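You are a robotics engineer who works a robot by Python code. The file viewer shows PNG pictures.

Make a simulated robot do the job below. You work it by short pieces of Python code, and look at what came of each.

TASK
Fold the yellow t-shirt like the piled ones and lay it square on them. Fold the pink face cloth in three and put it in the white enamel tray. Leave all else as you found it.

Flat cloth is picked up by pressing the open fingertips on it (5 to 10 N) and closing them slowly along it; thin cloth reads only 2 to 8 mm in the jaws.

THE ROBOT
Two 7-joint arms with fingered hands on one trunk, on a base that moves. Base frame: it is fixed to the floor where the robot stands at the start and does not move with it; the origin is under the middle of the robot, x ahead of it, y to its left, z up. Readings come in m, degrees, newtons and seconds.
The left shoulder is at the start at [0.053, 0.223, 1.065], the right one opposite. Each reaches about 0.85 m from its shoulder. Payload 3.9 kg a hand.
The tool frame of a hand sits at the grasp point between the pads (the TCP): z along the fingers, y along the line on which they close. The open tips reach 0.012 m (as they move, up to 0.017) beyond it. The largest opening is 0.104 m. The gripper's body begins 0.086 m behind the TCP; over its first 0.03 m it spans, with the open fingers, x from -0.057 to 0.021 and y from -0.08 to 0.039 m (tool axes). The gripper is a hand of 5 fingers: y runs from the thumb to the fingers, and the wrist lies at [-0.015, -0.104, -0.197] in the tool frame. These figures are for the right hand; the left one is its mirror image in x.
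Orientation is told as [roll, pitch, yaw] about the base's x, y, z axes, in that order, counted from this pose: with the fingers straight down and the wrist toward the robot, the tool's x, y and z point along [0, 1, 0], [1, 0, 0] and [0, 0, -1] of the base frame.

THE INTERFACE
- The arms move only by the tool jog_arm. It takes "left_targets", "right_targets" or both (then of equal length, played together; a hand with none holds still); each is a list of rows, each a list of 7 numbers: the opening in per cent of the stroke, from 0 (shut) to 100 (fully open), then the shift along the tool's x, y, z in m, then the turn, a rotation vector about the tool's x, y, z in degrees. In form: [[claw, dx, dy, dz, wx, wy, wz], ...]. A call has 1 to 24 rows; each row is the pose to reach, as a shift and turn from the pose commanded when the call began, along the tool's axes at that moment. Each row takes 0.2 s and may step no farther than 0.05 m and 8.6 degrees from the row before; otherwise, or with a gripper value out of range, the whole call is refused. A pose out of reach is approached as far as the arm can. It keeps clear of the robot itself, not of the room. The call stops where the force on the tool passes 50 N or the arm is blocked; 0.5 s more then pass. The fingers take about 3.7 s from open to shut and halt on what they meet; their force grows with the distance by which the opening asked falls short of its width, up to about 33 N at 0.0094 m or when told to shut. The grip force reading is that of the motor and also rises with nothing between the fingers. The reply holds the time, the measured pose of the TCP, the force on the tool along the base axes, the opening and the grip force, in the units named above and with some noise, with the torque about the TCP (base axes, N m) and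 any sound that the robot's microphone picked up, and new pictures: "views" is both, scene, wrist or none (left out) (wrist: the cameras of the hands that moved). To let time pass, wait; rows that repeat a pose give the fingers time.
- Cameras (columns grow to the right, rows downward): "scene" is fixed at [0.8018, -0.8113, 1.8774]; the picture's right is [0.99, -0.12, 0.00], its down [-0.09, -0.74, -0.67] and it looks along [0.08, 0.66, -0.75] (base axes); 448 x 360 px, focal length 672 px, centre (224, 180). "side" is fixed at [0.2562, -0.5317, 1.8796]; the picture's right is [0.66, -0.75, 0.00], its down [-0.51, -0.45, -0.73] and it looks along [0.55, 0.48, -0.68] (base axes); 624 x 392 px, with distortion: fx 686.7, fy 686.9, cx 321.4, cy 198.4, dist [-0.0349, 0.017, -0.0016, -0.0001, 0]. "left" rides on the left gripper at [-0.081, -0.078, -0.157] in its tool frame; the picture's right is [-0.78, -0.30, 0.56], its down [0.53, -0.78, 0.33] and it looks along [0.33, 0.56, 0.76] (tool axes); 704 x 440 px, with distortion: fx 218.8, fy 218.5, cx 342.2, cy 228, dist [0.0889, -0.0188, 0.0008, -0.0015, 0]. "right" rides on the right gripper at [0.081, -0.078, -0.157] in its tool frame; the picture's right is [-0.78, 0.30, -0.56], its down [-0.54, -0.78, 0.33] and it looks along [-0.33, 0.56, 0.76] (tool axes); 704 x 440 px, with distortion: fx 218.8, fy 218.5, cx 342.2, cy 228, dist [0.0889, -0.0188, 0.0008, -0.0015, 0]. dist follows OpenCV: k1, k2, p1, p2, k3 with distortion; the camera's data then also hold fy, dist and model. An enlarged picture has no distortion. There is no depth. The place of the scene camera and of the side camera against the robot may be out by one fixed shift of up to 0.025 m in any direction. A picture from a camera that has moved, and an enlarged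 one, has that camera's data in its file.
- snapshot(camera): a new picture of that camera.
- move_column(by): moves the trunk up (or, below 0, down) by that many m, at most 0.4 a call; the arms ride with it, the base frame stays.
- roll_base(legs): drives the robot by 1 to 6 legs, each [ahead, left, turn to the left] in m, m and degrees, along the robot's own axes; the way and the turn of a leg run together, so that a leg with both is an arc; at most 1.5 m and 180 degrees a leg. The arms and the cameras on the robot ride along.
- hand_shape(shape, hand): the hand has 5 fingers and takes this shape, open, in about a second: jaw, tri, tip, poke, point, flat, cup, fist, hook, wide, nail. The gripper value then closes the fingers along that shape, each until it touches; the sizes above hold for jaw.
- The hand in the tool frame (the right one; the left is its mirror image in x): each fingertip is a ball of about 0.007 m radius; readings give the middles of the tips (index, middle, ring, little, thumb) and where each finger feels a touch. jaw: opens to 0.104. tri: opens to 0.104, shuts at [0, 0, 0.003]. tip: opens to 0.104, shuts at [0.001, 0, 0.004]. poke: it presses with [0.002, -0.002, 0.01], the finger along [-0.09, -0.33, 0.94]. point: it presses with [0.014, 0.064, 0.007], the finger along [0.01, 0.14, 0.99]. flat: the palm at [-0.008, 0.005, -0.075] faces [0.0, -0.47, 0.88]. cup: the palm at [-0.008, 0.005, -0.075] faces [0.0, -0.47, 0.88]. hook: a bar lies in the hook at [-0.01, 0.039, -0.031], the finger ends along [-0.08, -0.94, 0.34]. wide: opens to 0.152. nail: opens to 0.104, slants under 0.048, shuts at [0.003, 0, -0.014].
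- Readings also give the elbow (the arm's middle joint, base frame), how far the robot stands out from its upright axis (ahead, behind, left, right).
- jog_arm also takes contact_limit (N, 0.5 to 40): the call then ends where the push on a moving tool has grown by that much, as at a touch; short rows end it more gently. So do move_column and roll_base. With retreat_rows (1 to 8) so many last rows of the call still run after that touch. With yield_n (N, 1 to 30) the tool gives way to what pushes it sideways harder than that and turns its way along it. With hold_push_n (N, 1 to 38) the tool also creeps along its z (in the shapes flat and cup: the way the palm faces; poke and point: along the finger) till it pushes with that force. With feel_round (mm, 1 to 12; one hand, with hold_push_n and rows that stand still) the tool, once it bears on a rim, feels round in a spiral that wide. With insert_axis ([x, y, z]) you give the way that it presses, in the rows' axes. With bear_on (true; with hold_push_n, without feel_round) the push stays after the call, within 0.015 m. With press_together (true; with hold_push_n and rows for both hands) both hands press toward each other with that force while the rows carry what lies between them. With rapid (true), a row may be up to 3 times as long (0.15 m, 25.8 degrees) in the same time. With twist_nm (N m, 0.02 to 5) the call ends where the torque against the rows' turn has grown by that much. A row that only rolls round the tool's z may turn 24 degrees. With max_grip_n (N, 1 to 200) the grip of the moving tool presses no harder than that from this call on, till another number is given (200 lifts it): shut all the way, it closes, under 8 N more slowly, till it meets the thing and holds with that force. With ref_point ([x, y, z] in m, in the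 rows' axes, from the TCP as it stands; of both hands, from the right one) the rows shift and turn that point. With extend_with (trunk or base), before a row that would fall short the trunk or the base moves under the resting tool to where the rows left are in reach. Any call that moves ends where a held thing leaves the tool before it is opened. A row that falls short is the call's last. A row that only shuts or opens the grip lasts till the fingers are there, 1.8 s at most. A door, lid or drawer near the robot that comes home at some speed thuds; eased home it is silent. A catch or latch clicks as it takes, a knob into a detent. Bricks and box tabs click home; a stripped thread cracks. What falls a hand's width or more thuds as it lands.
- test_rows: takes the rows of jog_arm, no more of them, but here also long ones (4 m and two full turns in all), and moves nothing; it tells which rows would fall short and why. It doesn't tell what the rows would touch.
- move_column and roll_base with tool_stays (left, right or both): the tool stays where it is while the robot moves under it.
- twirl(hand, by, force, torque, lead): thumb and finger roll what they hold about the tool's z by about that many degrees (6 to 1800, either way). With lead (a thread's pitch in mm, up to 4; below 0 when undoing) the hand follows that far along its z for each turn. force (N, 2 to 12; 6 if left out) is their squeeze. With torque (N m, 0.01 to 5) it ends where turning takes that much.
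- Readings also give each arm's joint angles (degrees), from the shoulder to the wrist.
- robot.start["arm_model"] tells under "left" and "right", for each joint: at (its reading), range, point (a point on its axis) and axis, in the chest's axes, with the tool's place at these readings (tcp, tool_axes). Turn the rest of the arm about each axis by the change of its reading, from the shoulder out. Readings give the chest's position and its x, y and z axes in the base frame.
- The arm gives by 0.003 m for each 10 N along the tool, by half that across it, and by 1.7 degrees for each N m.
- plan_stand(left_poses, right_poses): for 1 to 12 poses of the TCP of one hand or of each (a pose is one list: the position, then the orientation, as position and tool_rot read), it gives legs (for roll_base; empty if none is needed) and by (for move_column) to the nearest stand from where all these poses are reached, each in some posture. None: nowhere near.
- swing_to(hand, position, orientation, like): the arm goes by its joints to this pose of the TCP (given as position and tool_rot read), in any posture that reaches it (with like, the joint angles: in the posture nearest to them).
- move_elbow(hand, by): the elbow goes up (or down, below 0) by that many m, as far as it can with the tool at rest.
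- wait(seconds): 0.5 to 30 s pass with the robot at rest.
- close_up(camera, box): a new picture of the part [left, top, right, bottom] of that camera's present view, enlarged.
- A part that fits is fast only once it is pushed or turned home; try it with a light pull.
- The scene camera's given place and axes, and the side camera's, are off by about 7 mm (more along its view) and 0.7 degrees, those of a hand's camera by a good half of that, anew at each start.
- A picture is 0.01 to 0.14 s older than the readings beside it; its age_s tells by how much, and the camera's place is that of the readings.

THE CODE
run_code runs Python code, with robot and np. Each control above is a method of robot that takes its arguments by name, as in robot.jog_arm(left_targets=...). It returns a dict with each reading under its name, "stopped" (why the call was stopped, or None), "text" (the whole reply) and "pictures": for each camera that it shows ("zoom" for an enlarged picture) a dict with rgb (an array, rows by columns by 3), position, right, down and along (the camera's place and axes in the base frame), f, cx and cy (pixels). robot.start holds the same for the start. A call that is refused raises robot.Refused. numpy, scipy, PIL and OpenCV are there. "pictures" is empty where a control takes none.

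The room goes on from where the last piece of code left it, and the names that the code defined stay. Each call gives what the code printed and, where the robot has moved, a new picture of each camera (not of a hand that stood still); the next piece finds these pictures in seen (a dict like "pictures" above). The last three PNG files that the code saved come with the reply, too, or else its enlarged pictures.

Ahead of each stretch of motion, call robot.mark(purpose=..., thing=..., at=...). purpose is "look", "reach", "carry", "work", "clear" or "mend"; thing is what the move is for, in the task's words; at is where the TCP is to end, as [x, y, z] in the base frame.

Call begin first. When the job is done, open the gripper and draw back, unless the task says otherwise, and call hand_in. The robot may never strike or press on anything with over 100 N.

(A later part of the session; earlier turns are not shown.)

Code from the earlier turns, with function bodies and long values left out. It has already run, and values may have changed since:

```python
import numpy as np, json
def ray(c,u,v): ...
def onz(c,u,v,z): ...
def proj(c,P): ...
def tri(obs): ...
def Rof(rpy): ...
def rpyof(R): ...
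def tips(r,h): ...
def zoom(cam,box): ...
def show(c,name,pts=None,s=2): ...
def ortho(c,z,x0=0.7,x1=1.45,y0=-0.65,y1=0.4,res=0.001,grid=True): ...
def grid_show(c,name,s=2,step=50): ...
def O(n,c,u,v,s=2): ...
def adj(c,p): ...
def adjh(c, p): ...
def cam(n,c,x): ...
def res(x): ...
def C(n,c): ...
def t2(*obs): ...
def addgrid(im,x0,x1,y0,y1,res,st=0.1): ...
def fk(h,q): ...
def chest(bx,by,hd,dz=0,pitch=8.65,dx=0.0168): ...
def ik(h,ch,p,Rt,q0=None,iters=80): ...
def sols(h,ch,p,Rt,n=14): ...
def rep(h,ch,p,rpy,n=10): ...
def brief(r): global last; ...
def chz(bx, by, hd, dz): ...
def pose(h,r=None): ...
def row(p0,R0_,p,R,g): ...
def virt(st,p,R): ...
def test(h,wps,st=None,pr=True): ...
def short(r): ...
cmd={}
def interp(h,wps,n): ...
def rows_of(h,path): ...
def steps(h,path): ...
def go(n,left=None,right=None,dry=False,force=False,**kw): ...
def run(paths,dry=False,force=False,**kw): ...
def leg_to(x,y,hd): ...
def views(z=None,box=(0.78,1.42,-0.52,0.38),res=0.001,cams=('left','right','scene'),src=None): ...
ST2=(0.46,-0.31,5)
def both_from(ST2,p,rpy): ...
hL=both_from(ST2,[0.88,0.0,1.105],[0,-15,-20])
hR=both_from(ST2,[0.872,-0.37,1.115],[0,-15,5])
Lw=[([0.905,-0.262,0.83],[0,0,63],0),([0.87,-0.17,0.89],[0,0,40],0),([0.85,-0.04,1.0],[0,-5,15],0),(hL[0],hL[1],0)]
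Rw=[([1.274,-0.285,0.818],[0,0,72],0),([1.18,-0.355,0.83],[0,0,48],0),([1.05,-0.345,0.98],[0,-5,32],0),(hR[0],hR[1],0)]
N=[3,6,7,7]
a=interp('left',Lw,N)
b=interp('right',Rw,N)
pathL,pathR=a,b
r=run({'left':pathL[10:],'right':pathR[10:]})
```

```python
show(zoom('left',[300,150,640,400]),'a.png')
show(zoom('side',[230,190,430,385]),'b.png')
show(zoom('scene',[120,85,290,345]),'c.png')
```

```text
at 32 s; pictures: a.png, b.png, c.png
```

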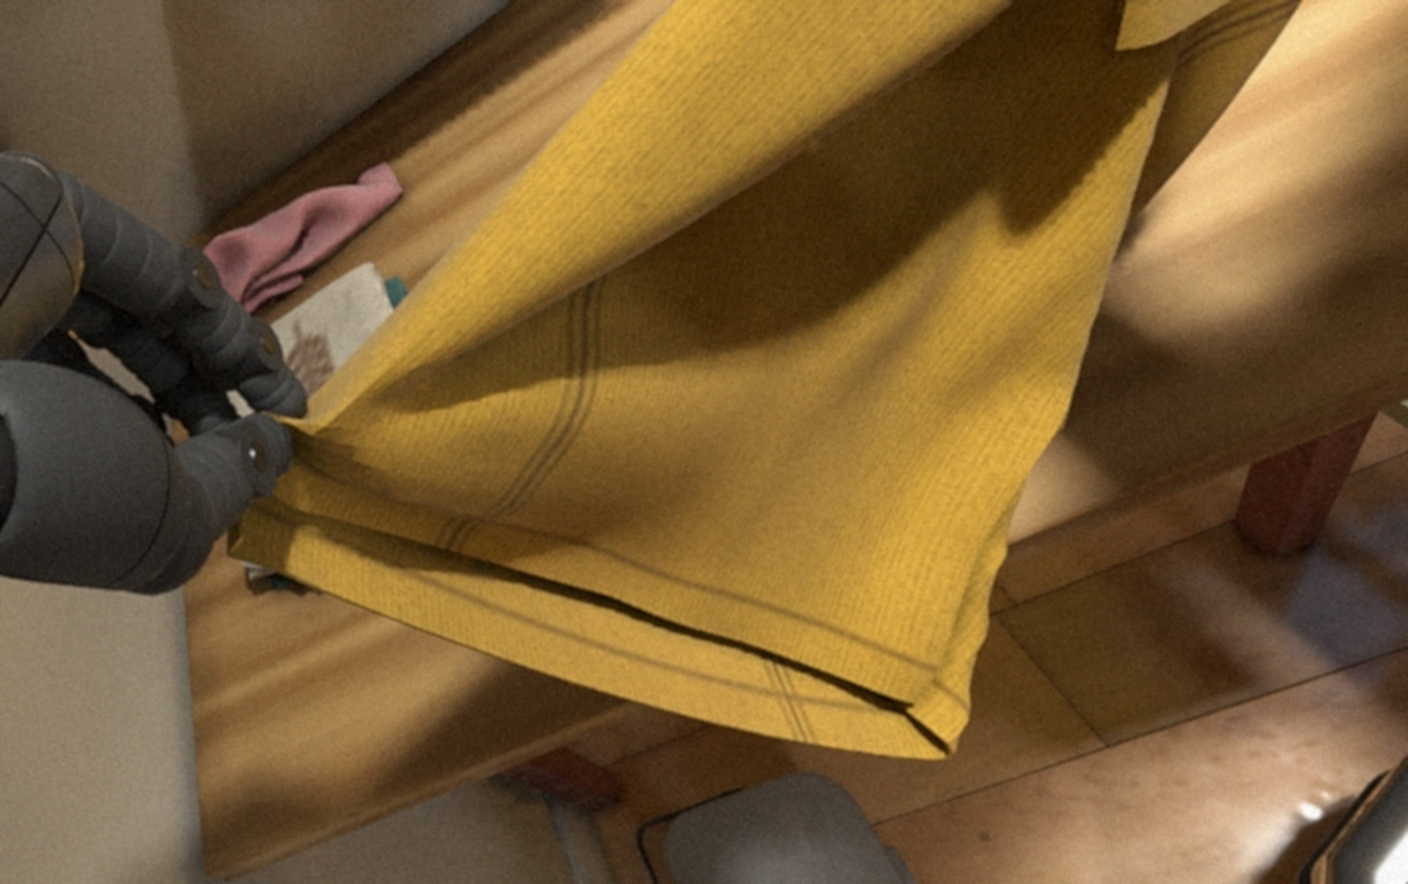

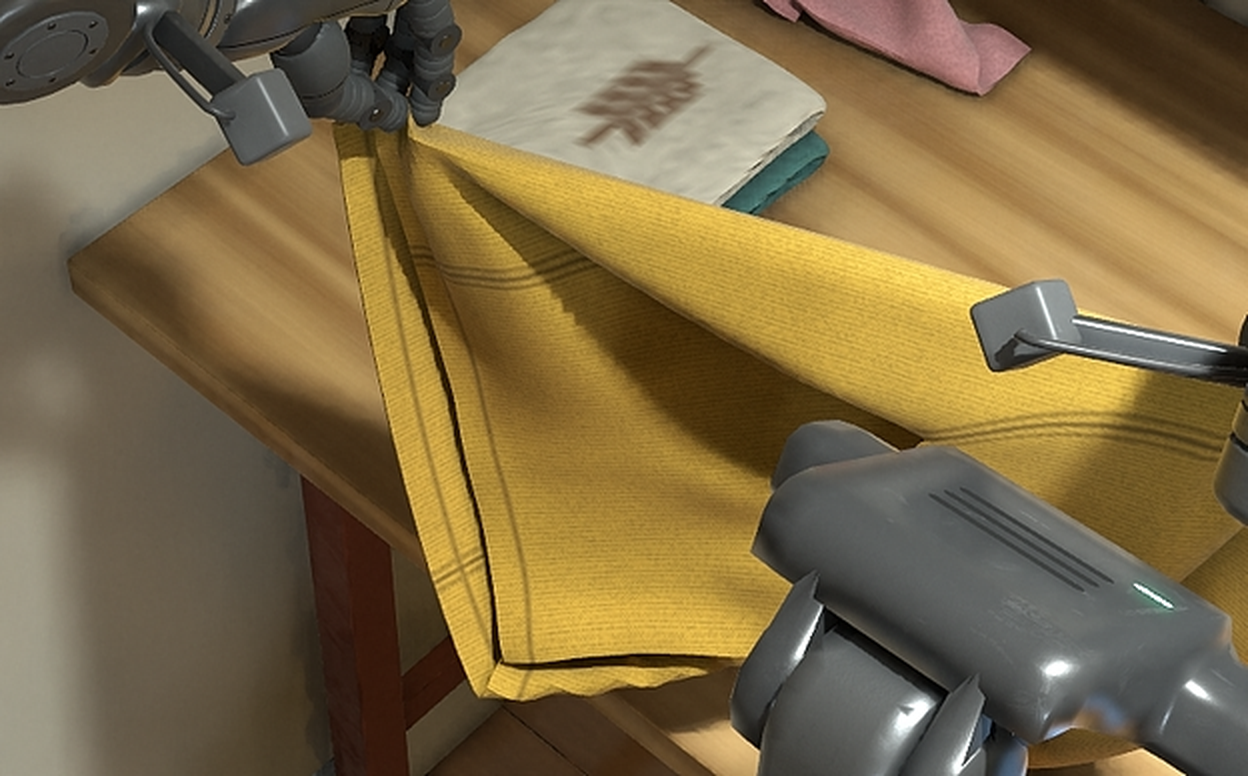

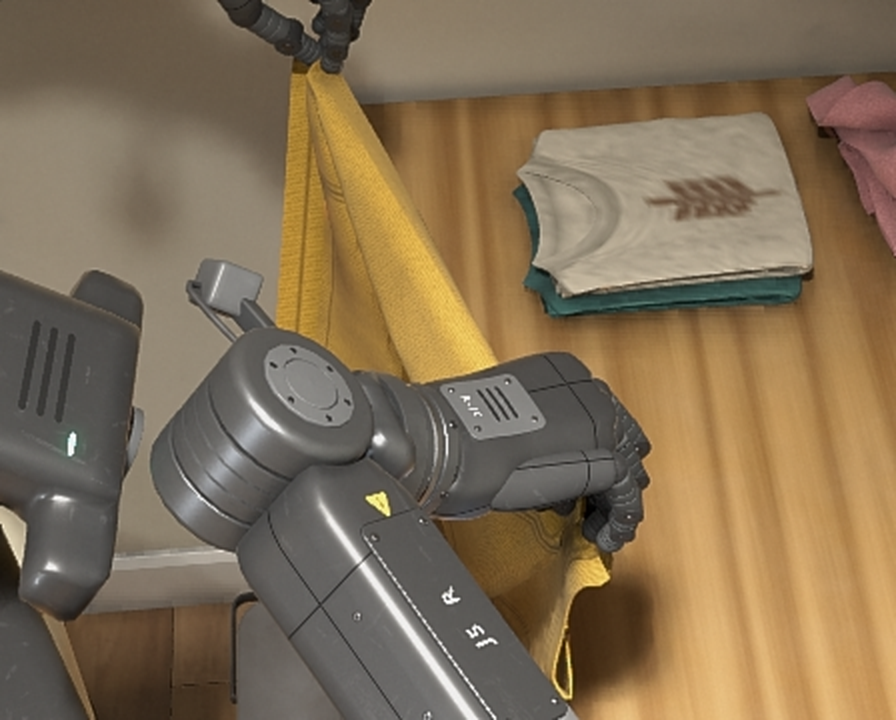

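```python
ST2=(0.455,-0.305,3)
robot.mark(purpose='work',thing='yellow t-shirt',at=[0.864,-0.377,1.115])
lg=leg_to(*ST2);print(lg)
r=robot.roll_base(legs=[lg]);brief(r)
```

```text
[-0.03757202052137097, 0.06408679706319213, -19.4]
t 34.1 stopped: None
  left [0.884, -0.0046, 1.1033] [-0.7, -15.2, -21.8] F [-1.0, 0.4, -0.5] w 0.0021 g 32.6 q [141.3, 72.3, -73.2, 112.5, 103.7, -82.8, 23.5] el [0.6, 0.234, 1.063]
  right [0.8634, -0.3735, 1.1154] [-0.3, -15.1, 3.4] F [0.0, 1.0, -0.4] w 0.0034 g 33.0 q [149.0, 35.0, -71.4, 119.1, 91.1, -105.5, 83.0] el [0.758, -0.683, 1.187]
  base [0.4569, -0.3044, 3.2] chest [0.5021, -0.3003, 0.9975] pitch 14.9 out [0.49, 0.44, 0.6, 0.46] trunk [-0.121, 0.27]
   stops so far 1
at 35 s; pictures: scene, right, left, side
```

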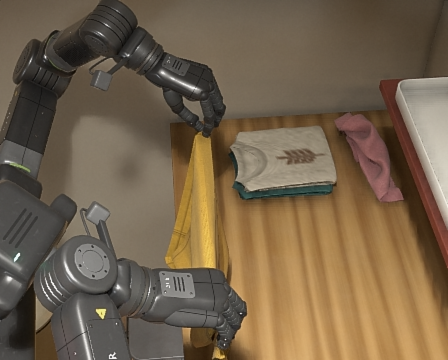

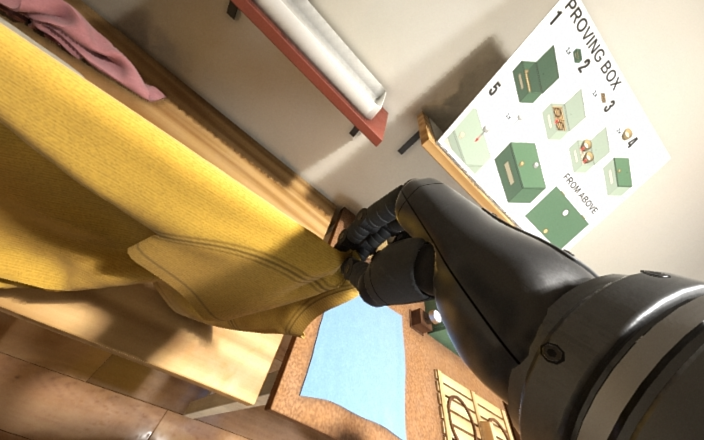

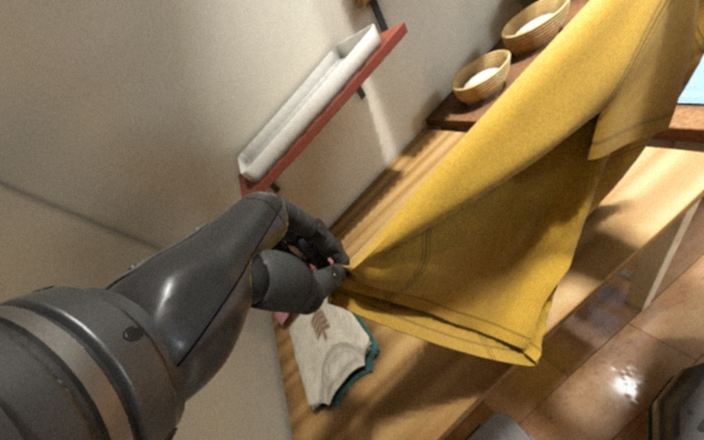

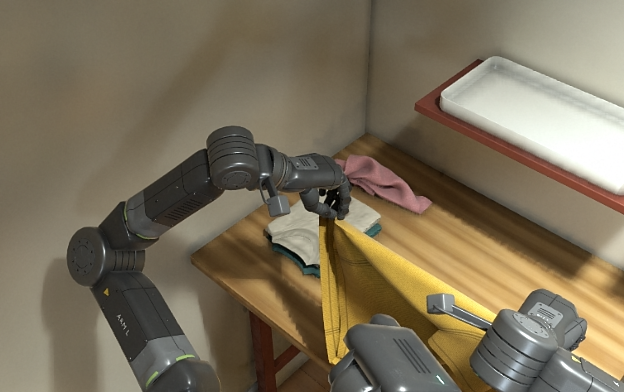

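```python
def t3(**o):
    return tri([(C(n,seen[n]),*uv) for n,uv in o.items()])
print('hem bottom',t3(left=(540,362),scene=(167,262),side=(331,363)))
print('flap sleeve corner',t3(left=(590,159),right=(127,251)))
show(zoom('right',[90,220,390,400]),'a.png')
show(zoom('scene',[140,200,290,360]),'b.png')
Lw=[([0.94,-0.005,1.07],[0,-12,-21],0),([1.07,-0.005,0.95],[0,-6,-20],0),([1.185,-0.005,0.812],[0,0,-20],0)]
Rw=[([0.925,-0.375,1.08],[0,-12,0],0),([1.065,-0.376,0.955],[0,-6,-5],0),([1.185,-0.376,0.812],[0,0,-10],0)]
go([5,8,9],left=Lw,right=Rw,dry=True)
```

```text
hem bottom (array([ 0.8031, -0.0756,  0.8347]), [0.002, 0.0027, 0.0035])
flap sleeve corner (array([ 0.8412, -0.2306,  1.0129]), [0.0014, 0.0014])
steps {'left': (np.float64(0.0243), np.float64(0.76)), 'right': (np.float64(0.0257), np.float64(0.98))}
every row is in reach
at 36 s; pictures: scene, side, a.png, b.png
```

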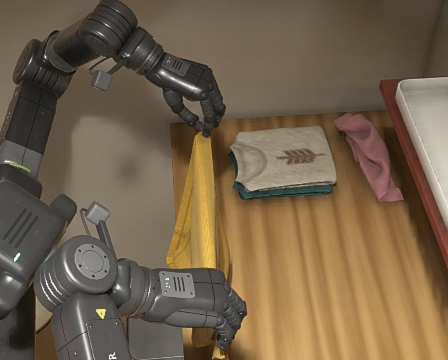

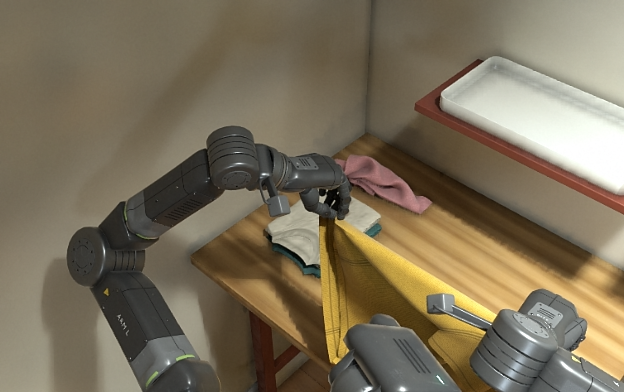

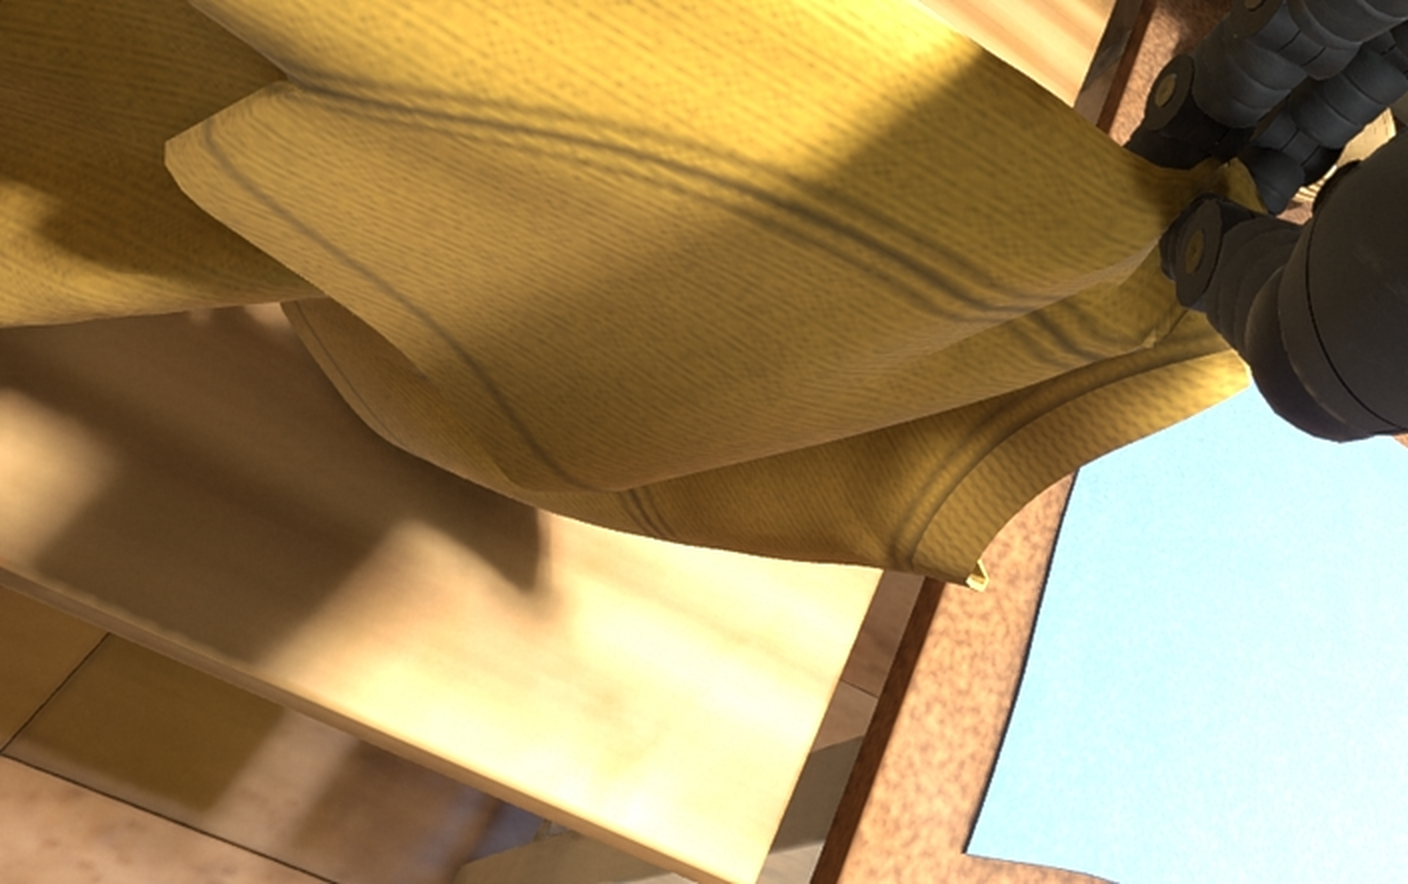

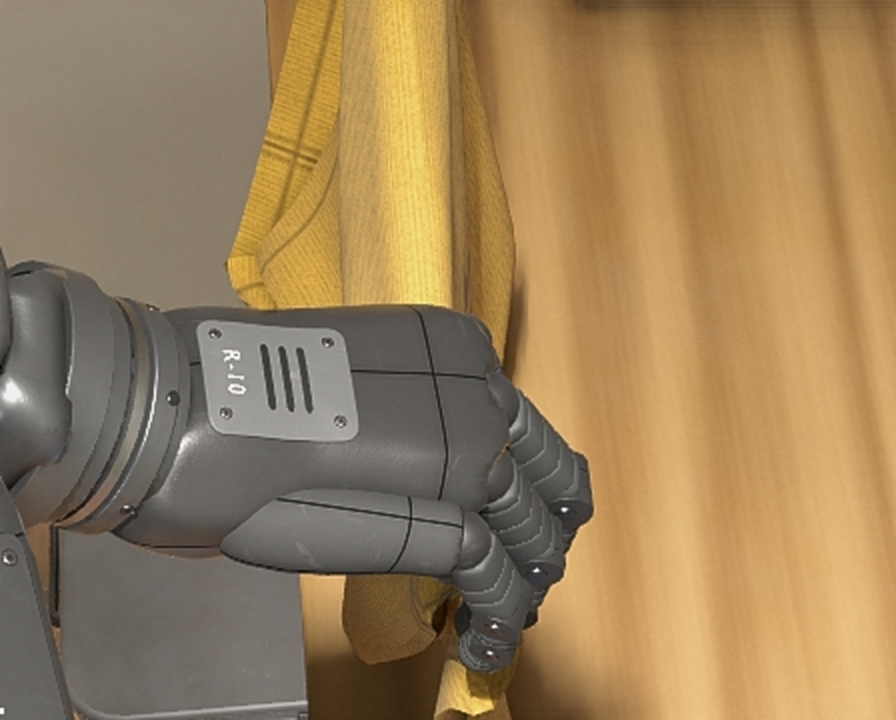

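```python
za=zoom('left',[520,60,704,260]);show(za,'a.png')
zb=zoom('right',[60,230,280,370]);show(zb,'b.png')
zc=zoom('side',[380,260,560,392]);show(zc,'c.png')
```

```text
at 36 s; pictures: a.png, b.png, c.png
```

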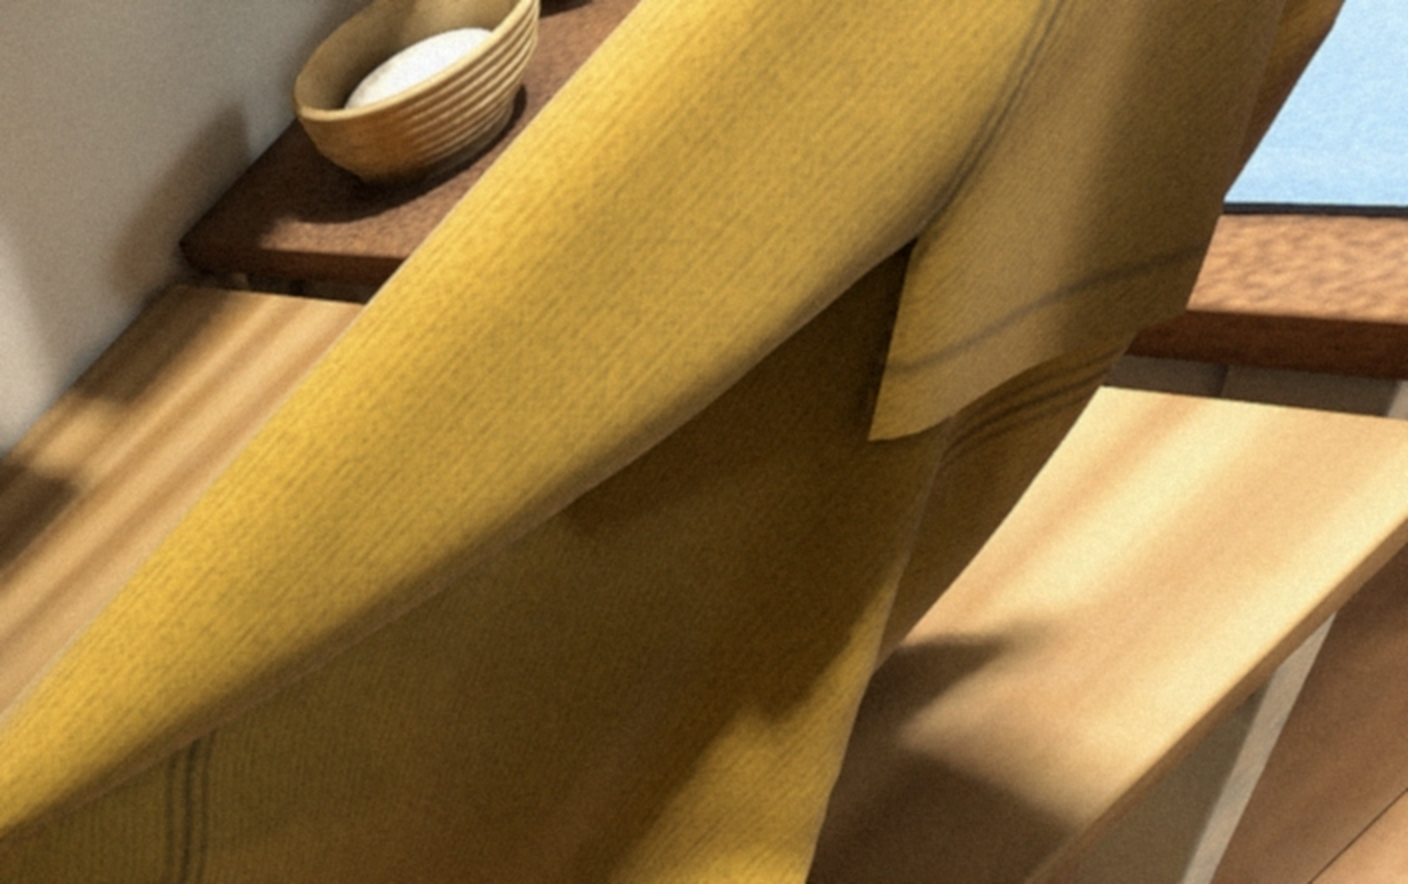

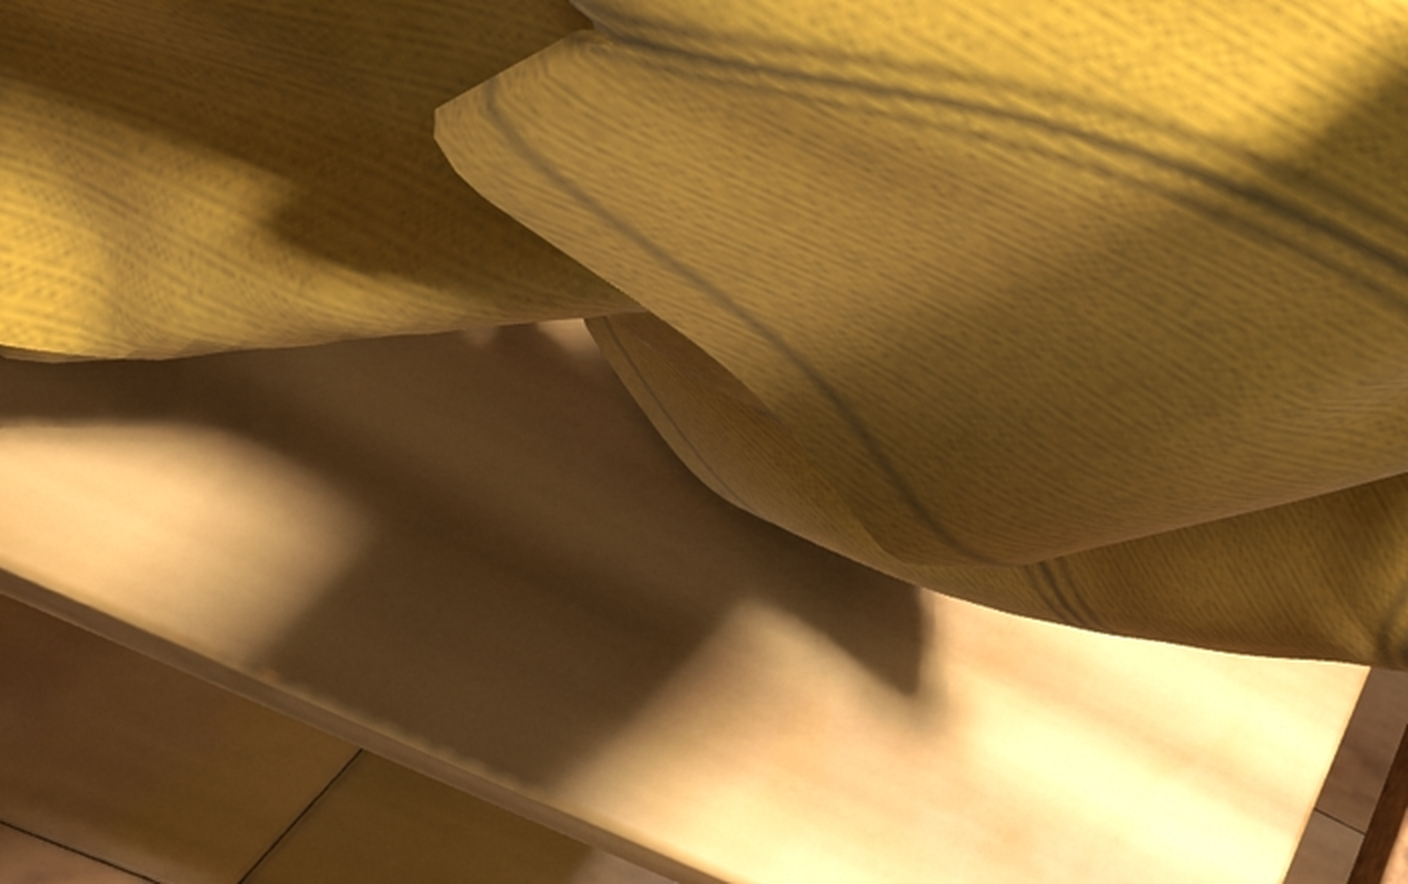

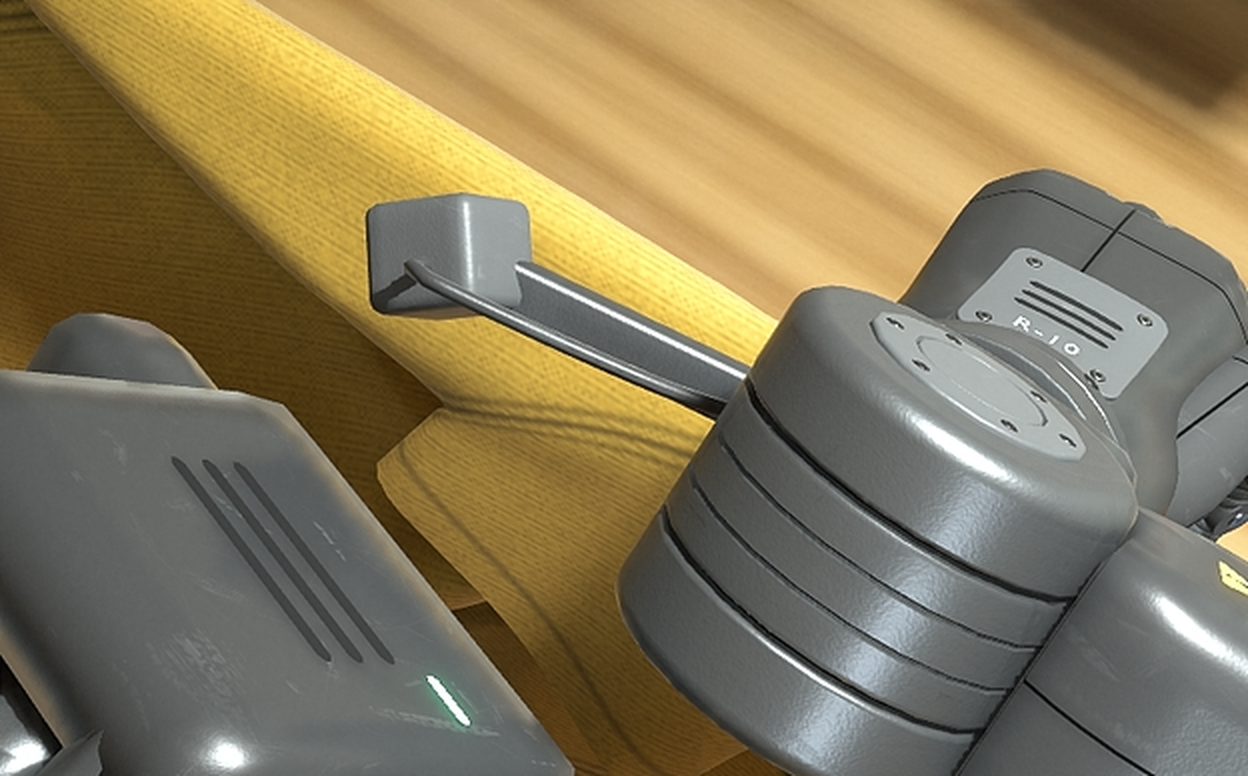

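```python
for z in [0.78,0.80,0.82,0.84]:
    P=onz(C('right',zb),360,247.5,z);print(z,P.round(3),proj(C('left',za),P)*2,proj(C('scene',seen['scene']),P),proj(C('side',zc),P)*2)
```

```text
0.78 [ 0.89 -0.28  0.78] [[797.23322881 760.06055756]] [[224.45679444 368.68704318]] [[514.3279136  908.66738873]]
0.8 [ 0.883 -0.28   0.8  ] [[818.65449194 736.90845131]] [[220.9462082  364.24195679]] [[512.76725715 890.14324654]]
0.82 [ 0.877 -0.281  0.82 ] [[842.13994502 711.52536807]] [[217.33871423 359.67416632]] [[511.16022653 871.06866816]]
0.84 [ 0.871 -0.282  0.84 ] [[868.0030545  683.57251324]] [[213.63024374 354.9785199 ]] [[509.50472358 851.41874966]]
at 36 s; pictures: none, as the robot has not moved
```

```python
robot.mark(purpose='work',thing='yellow t-shirt',at=[1.2,-0.376,0.812])
Lw=[([0.935,-0.005,1.055],[0,-12,-21],0),([1.075,-0.005,0.945],[0,-7,-20],0),([1.195,-0.005,0.812],[0,-4,-20],0)]
Rw=[([0.92,-0.375,1.07],[0,-12,0],0),([1.07,-0.376,0.95],[0,-7,-5],0),([1.195,-0.376,0.812],[0,-4,-10],0)]
r=go([5,9,10],left=Lw,right=Rw)
```

```text
t 41.5 stopped: None
  left [1.1954, -0.0055, 0.8122] [0.1, -4.3, -20.3] F [0.1, -0.4, 0.2] w 0.0021 g 33.1 q [105.8, 36.7, -88.4, 57.2, 91.8, -50.8, -4.0] el [0.79, 0.119, 0.993]
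  right [1.1957, -0.378, 0.8105] [-0.1, -4.0, -9.9] F [-0.3, 1.2, -0.4] w 0.0036 g 32.8 q [110.0, 20.2, -96.4, 69.1, 58.1, -69.9, 69.6] el [0.871, -0.598, 1.014]
  base [0.4569, -0.3044, 3.2] chest [0.5049, -0.3007, 0.9972] pitch 15.0 out [0.8, 0.44, 0.47, 0.39] trunk [-0.121, 0.27]
   left joints allow a turn about the tool's z of [30.0, -100.0]
   right joints allow a turn about the tool's z of [60.0, -90.0]
   stops so far 1
at 42 s; pictures: scene, right, left, side
```

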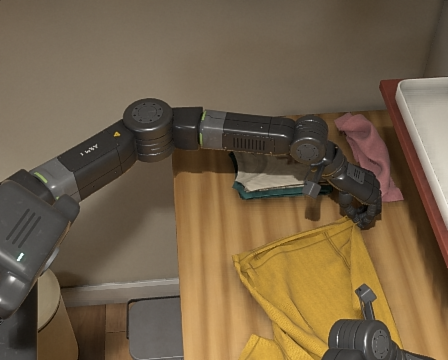

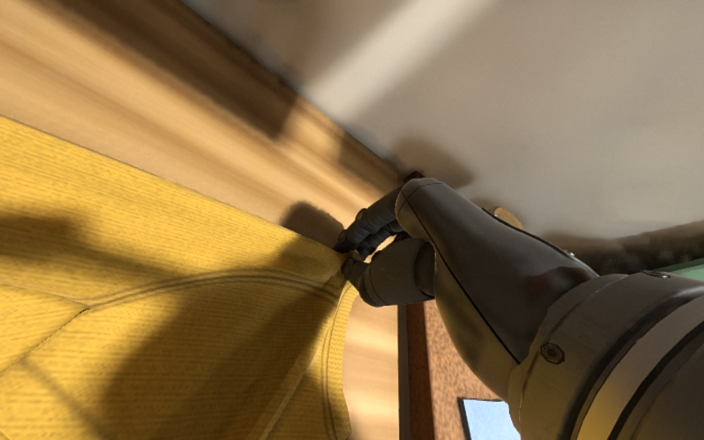

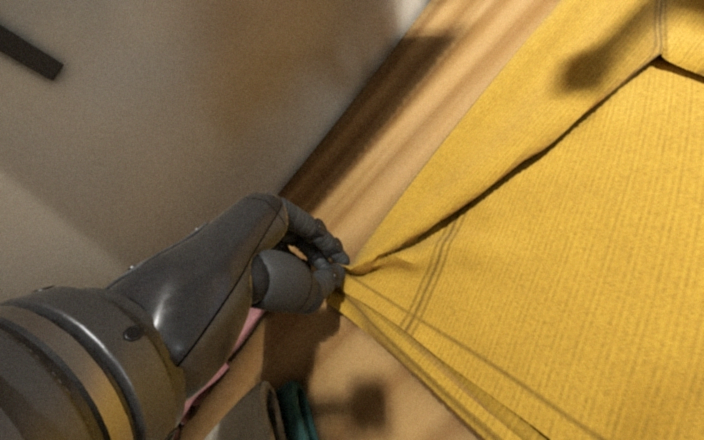

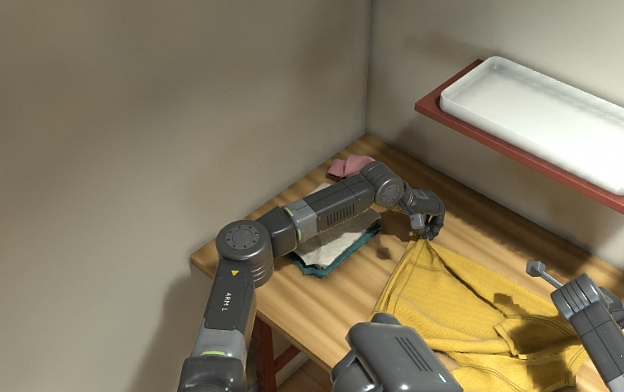

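```python
views(box=(0.8,1.32,-0.5,0.12),res=0.0006,cams=('left','scene'))
show(zoom('side',[370,220,624,392]),'c.png')
```

```text
at 42 s; pictures: a.png, b.png, c.png
```

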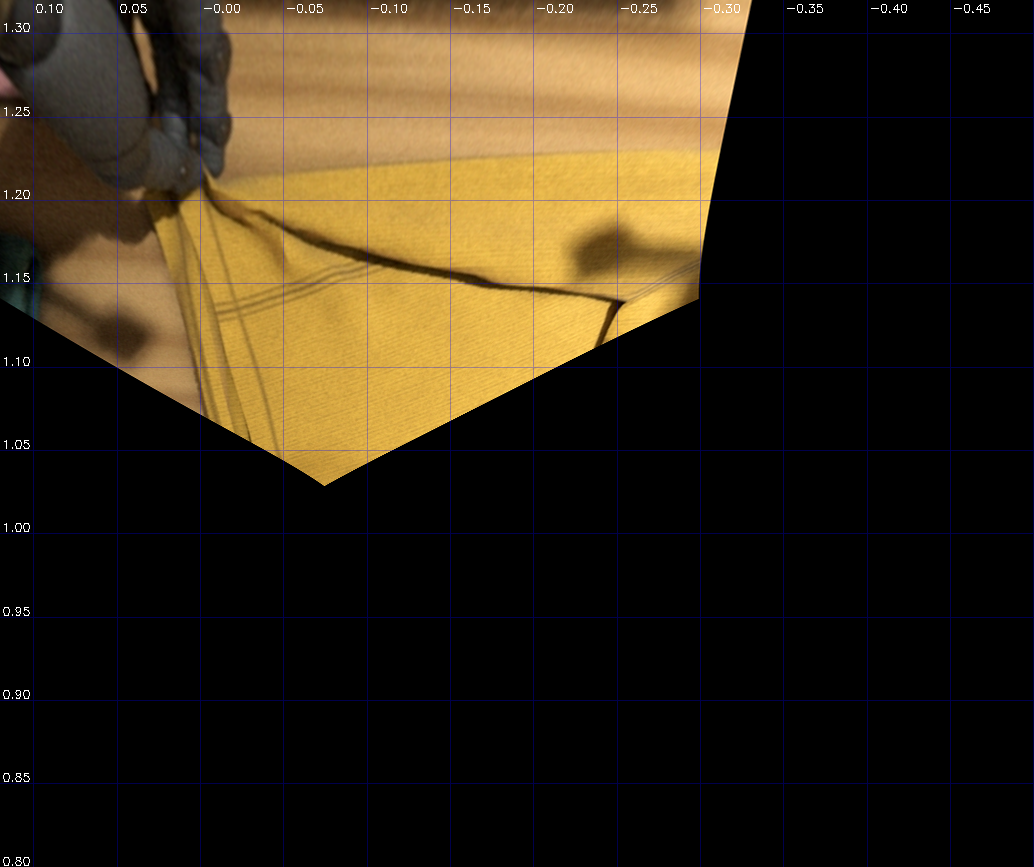

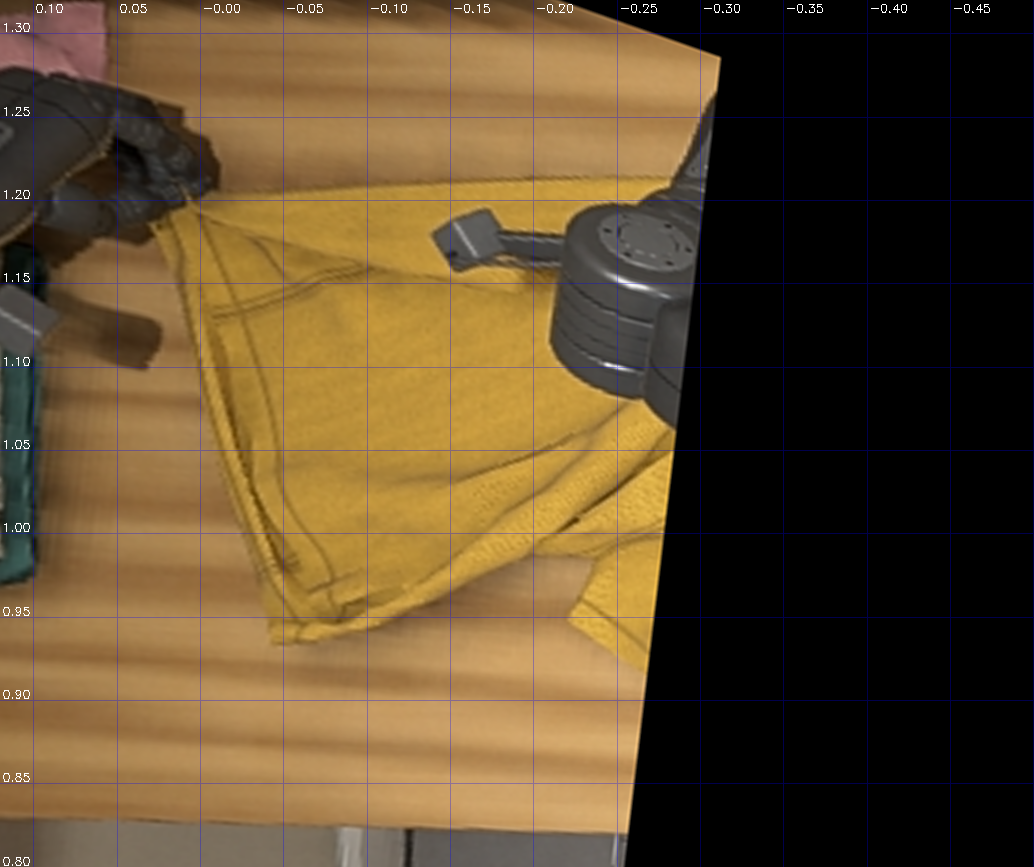

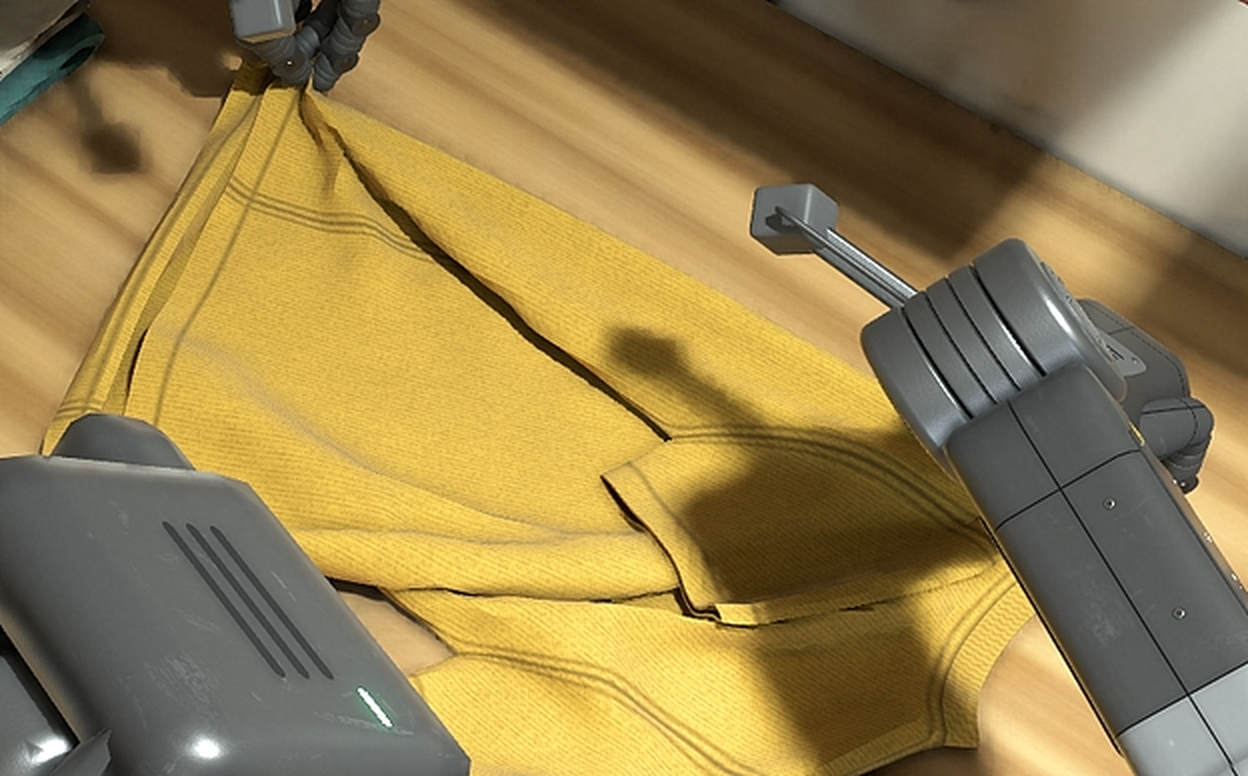

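```python
robot.mark(purpose='mend',thing='yellow t-shirt',at=[1.138,-0.035,0.83])
p,Rm=pose('left')
Lw=[(p,Rm,30),([1.19,-0.005,0.85],[0,0,-12],33),([1.138,-0.035,0.835],[0,0,8],33)]
r=go([5,3,5],left=Lw)
views(box=(0.8,1.32,-0.5,0.12),res=0.0006,cams=('left','scene'),src={n:robot.snapshot(camera=n)['pictures'][n] for n in ('left','scene')})
show(zoom('side',[370,220,624,392]),'c.png')
```

```text
t 46.0 stopped: None
  left [1.1385, -0.0347, 0.8353] [-0.1, 0.2, 8.1] F [-0.2, 0.3, -0.1] w 0.0323 g 0.0 q [115.8, 39.5, -98.9, 80.5, 70.5, -64.4, 51.8] el [0.776, 0.131, 1.035]
  right [1.1959, -0.3785, 0.8104] [-0.1, -4.0, -10.0] F [-0.2, 0.3, -0.2] w 0.0036 g 32.6 q [110.0, 20.2, -96.4, 69.0, 58.1, -69.8, 69.6] el [0.871, -0.598, 1.014]
  base [0.4569, -0.3044, 3.2] chest [0.5049, -0.3008, 0.9973] pitch 15.0 out [0.78, 0.44, 0.49, 0.39] trunk [-0.121, 0.27]
   left joints allow a turn about the tool's z of [90.0, -90.0]
   stops so far 1
at 46 s; pictures: scene, left, side, a.png, b.png, c.png
```

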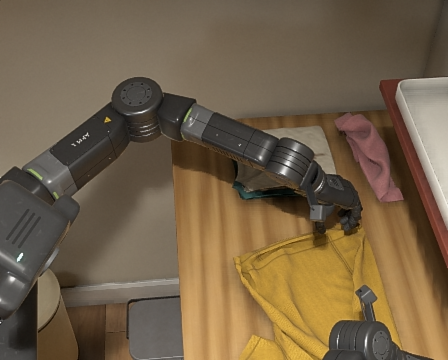

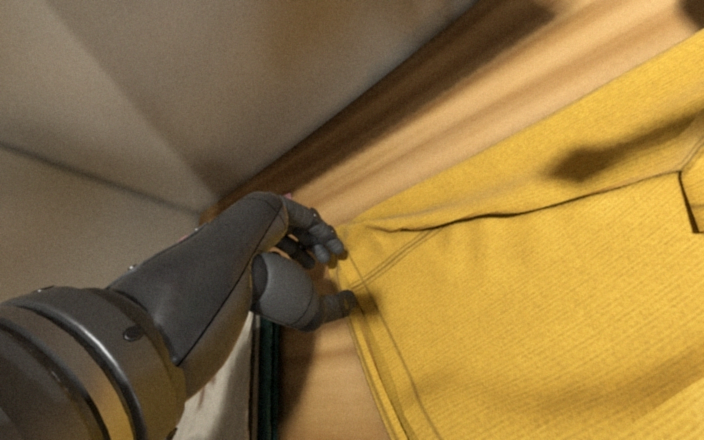

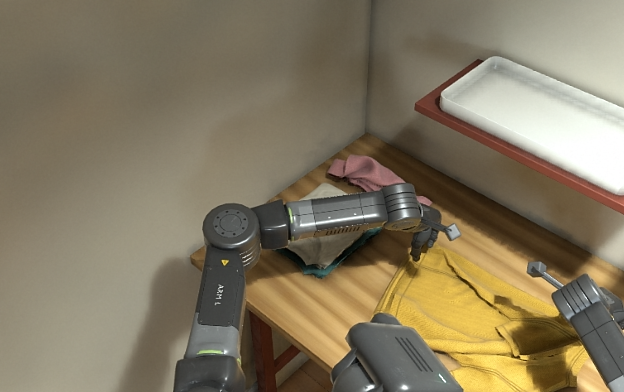

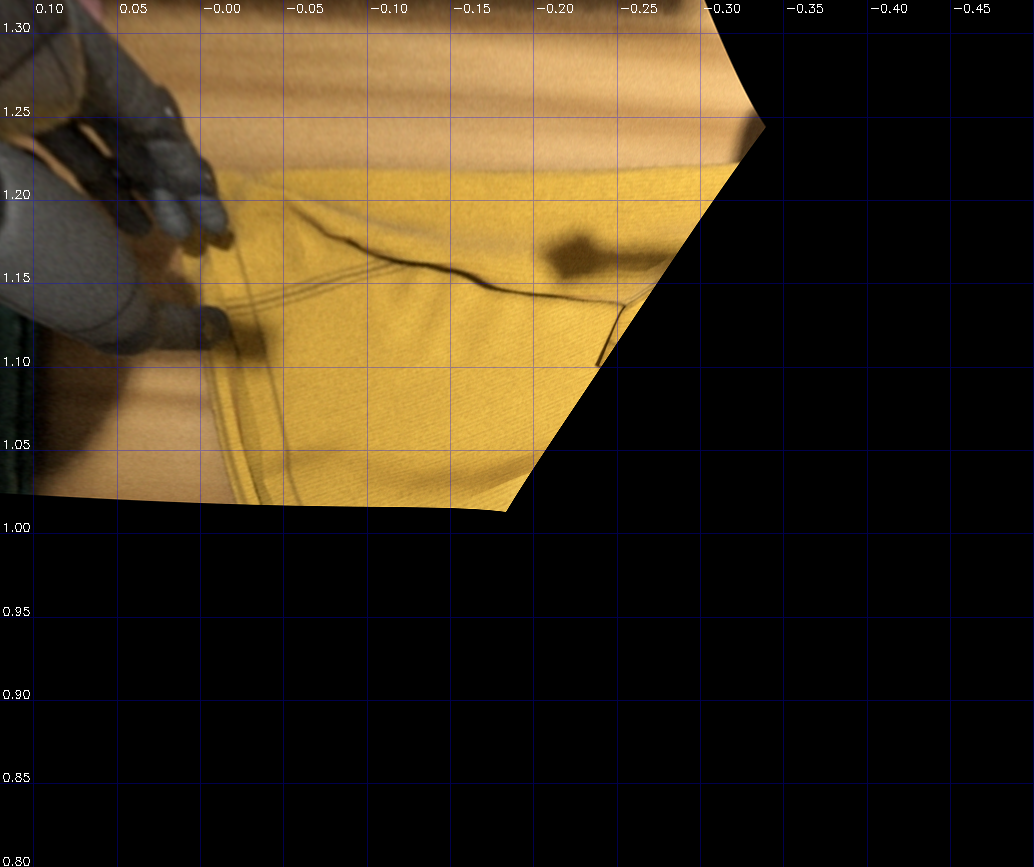

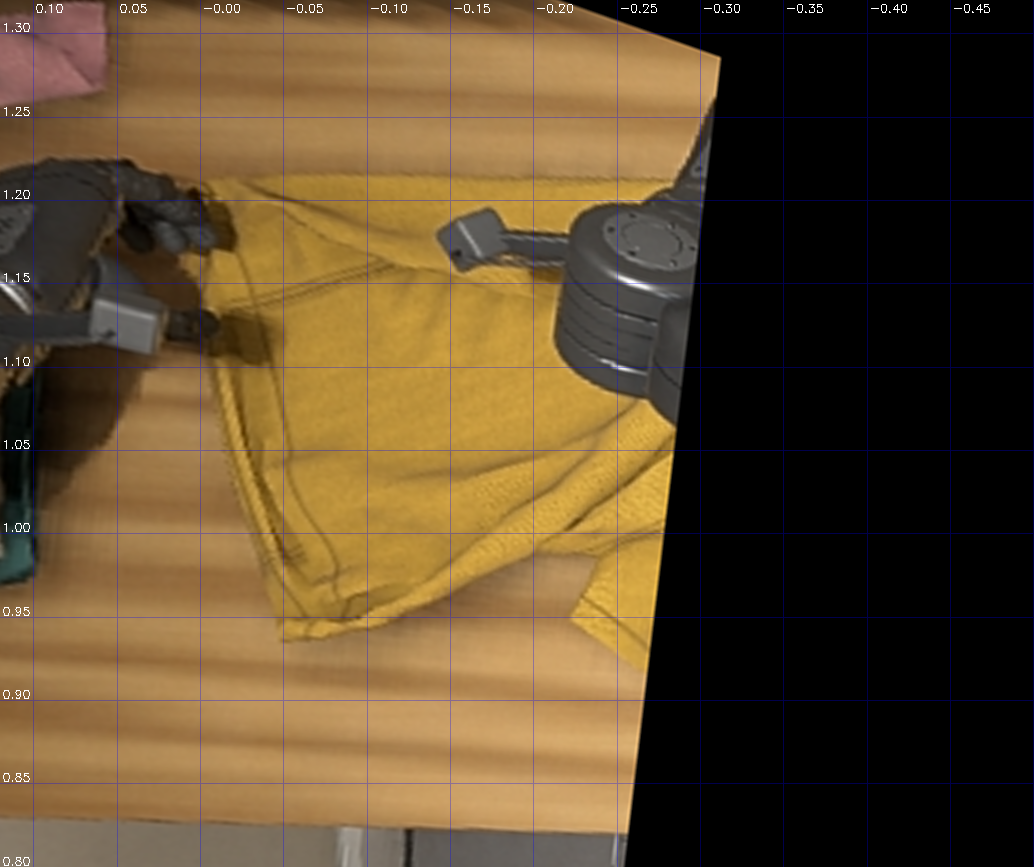

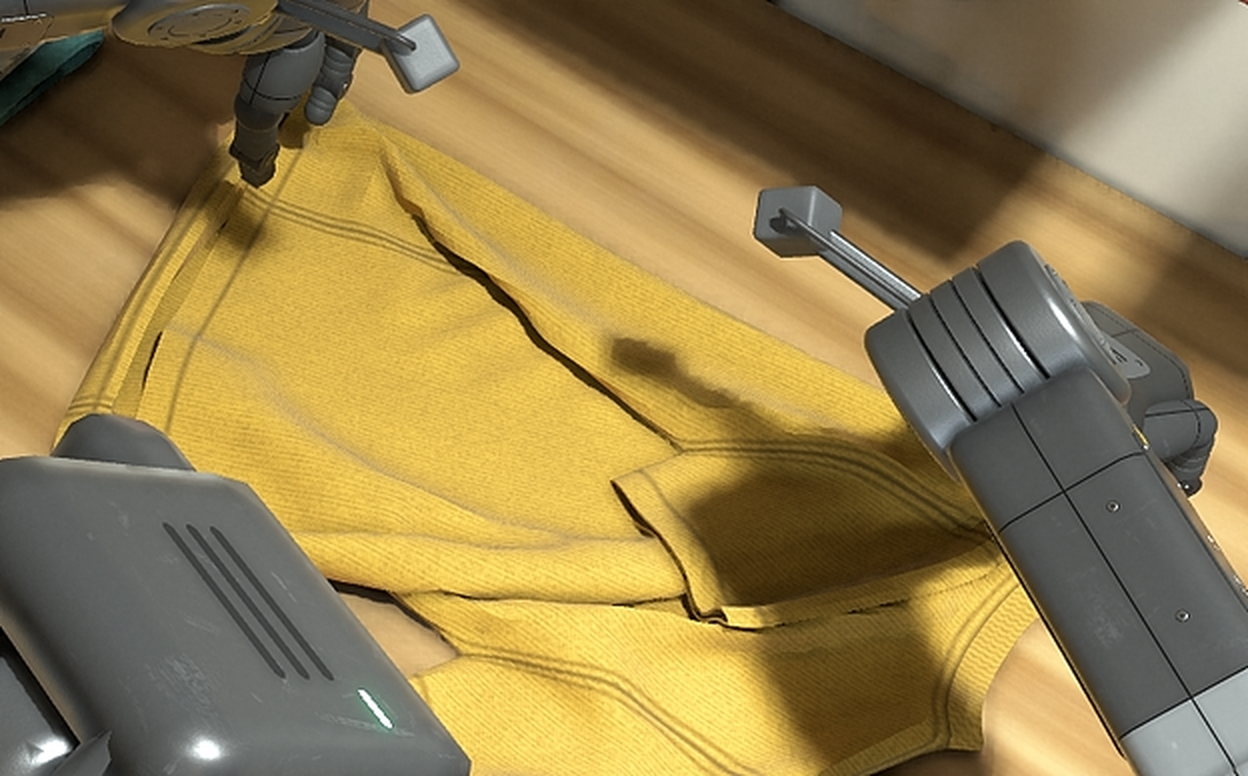

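```python
def pinch(hands,f=7,nwait=4,step=4.5):
    g0=max(cmd[h] for h in hands);n=int(np.ceil(g0/step))
    a={}
    for h in hands:
        gs=[cmd[h]]*nwait+list(np.linspace(cmd[h],0,n+1)[1:])+[0]
        a[h+'_targets']=[[float(g),0,0,0,0,0,0] for g in gs]
    r=robot.jog_arm(**a,hold_push_n=f)
    for h in hands: cmd[h]=0
    brief(r)
    for h in hands: print(h,r[h+'_fingertips'])
    return r
robot.mark(purpose='mend',thing='yellow t-shirt',at=[1.139,-0.04,0.793])
r=go([4],left=[([1.139,-0.040,0.798],[0,0,10],33)])
r=pinch(['left'],f=6)
show(zoom('left',[260,190,460,350]),'a.png',s=1.5)
```

```text
t 47.3 stopped: None
  left [1.1383, -0.0407, 0.7982] [0.1, 0.0, 10.1] F [-0.2, 0.3, 0.5] w 0.0323 g 0.1 q [112.8, 38.6, -101.2, 81.4, 66.2, -62.2, 57.8] el [0.781, 0.127, 1.023]
  right [1.1957, -0.3787, 0.8106] [-0.1, -4.0, -10.0] F [0.0, 0.4, -0.1] w 0.0036 g 32.9 q [109.9, 20.2, -96.5, 68.9, 58.0, -69.7, 69.6] el [0.87, -0.598, 1.0151]
  base [0.4569, -0.3044, 3.2] chest [0.5042, -0.3009, 0.9982] pitch 14.9 out [0.78, 0.44, 0.49, 0.39] trunk [-0.121, 0.27]
   left joints allow a turn about the tool's z of [90.0, -90.0]
   stops so far 1
t 50.9 stopped: None
  left [1.1394, -0.0425, 0.7926] [-0.1, -0.3, 10.0] F [0.0, -0.6, 6.2] w 0.0044 g 33.2 q [111.9, 38.5, -101.0, 81.3, 65.2, -61.5, 58.3] el [0.782, 0.127, 1.019]
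  right [1.1955, -0.3793, 0.8107] [-0.1, -4.0, -10.0] F [0.1, 0.3, -0.2] w 0.0036 g 33.4 q [109.8, 20.1, -96.5, 68.7, 58.1, -69.7, 69.5] el [0.87, -0.598, 1.0151]
  base [0.4569, -0.3044, 3.2] chest [0.5036, -0.3015, 0.9983] pitch 14.9 out [0.78, 0.44, 0.48, 0.39] trunk [-0.121, 0.27]
   left_mean force [0.16, 0.67, 4.81]
   right_mean force [-0.03, 0.45, -0.16]
   left joints allow a turn about the tool's z of [90.0, -90.0]
   stops so far 1
left [[-0.0071, 0.011, 0.0033], [0.0122, 0.0077, 0.003], [0.027, 0.0062, 0.0006], [0.0421, 0.0082, -0.0119], [0.0003, 0.004, -0.0013]]
at 51 s; pictures: scene, left, side, a.png
```

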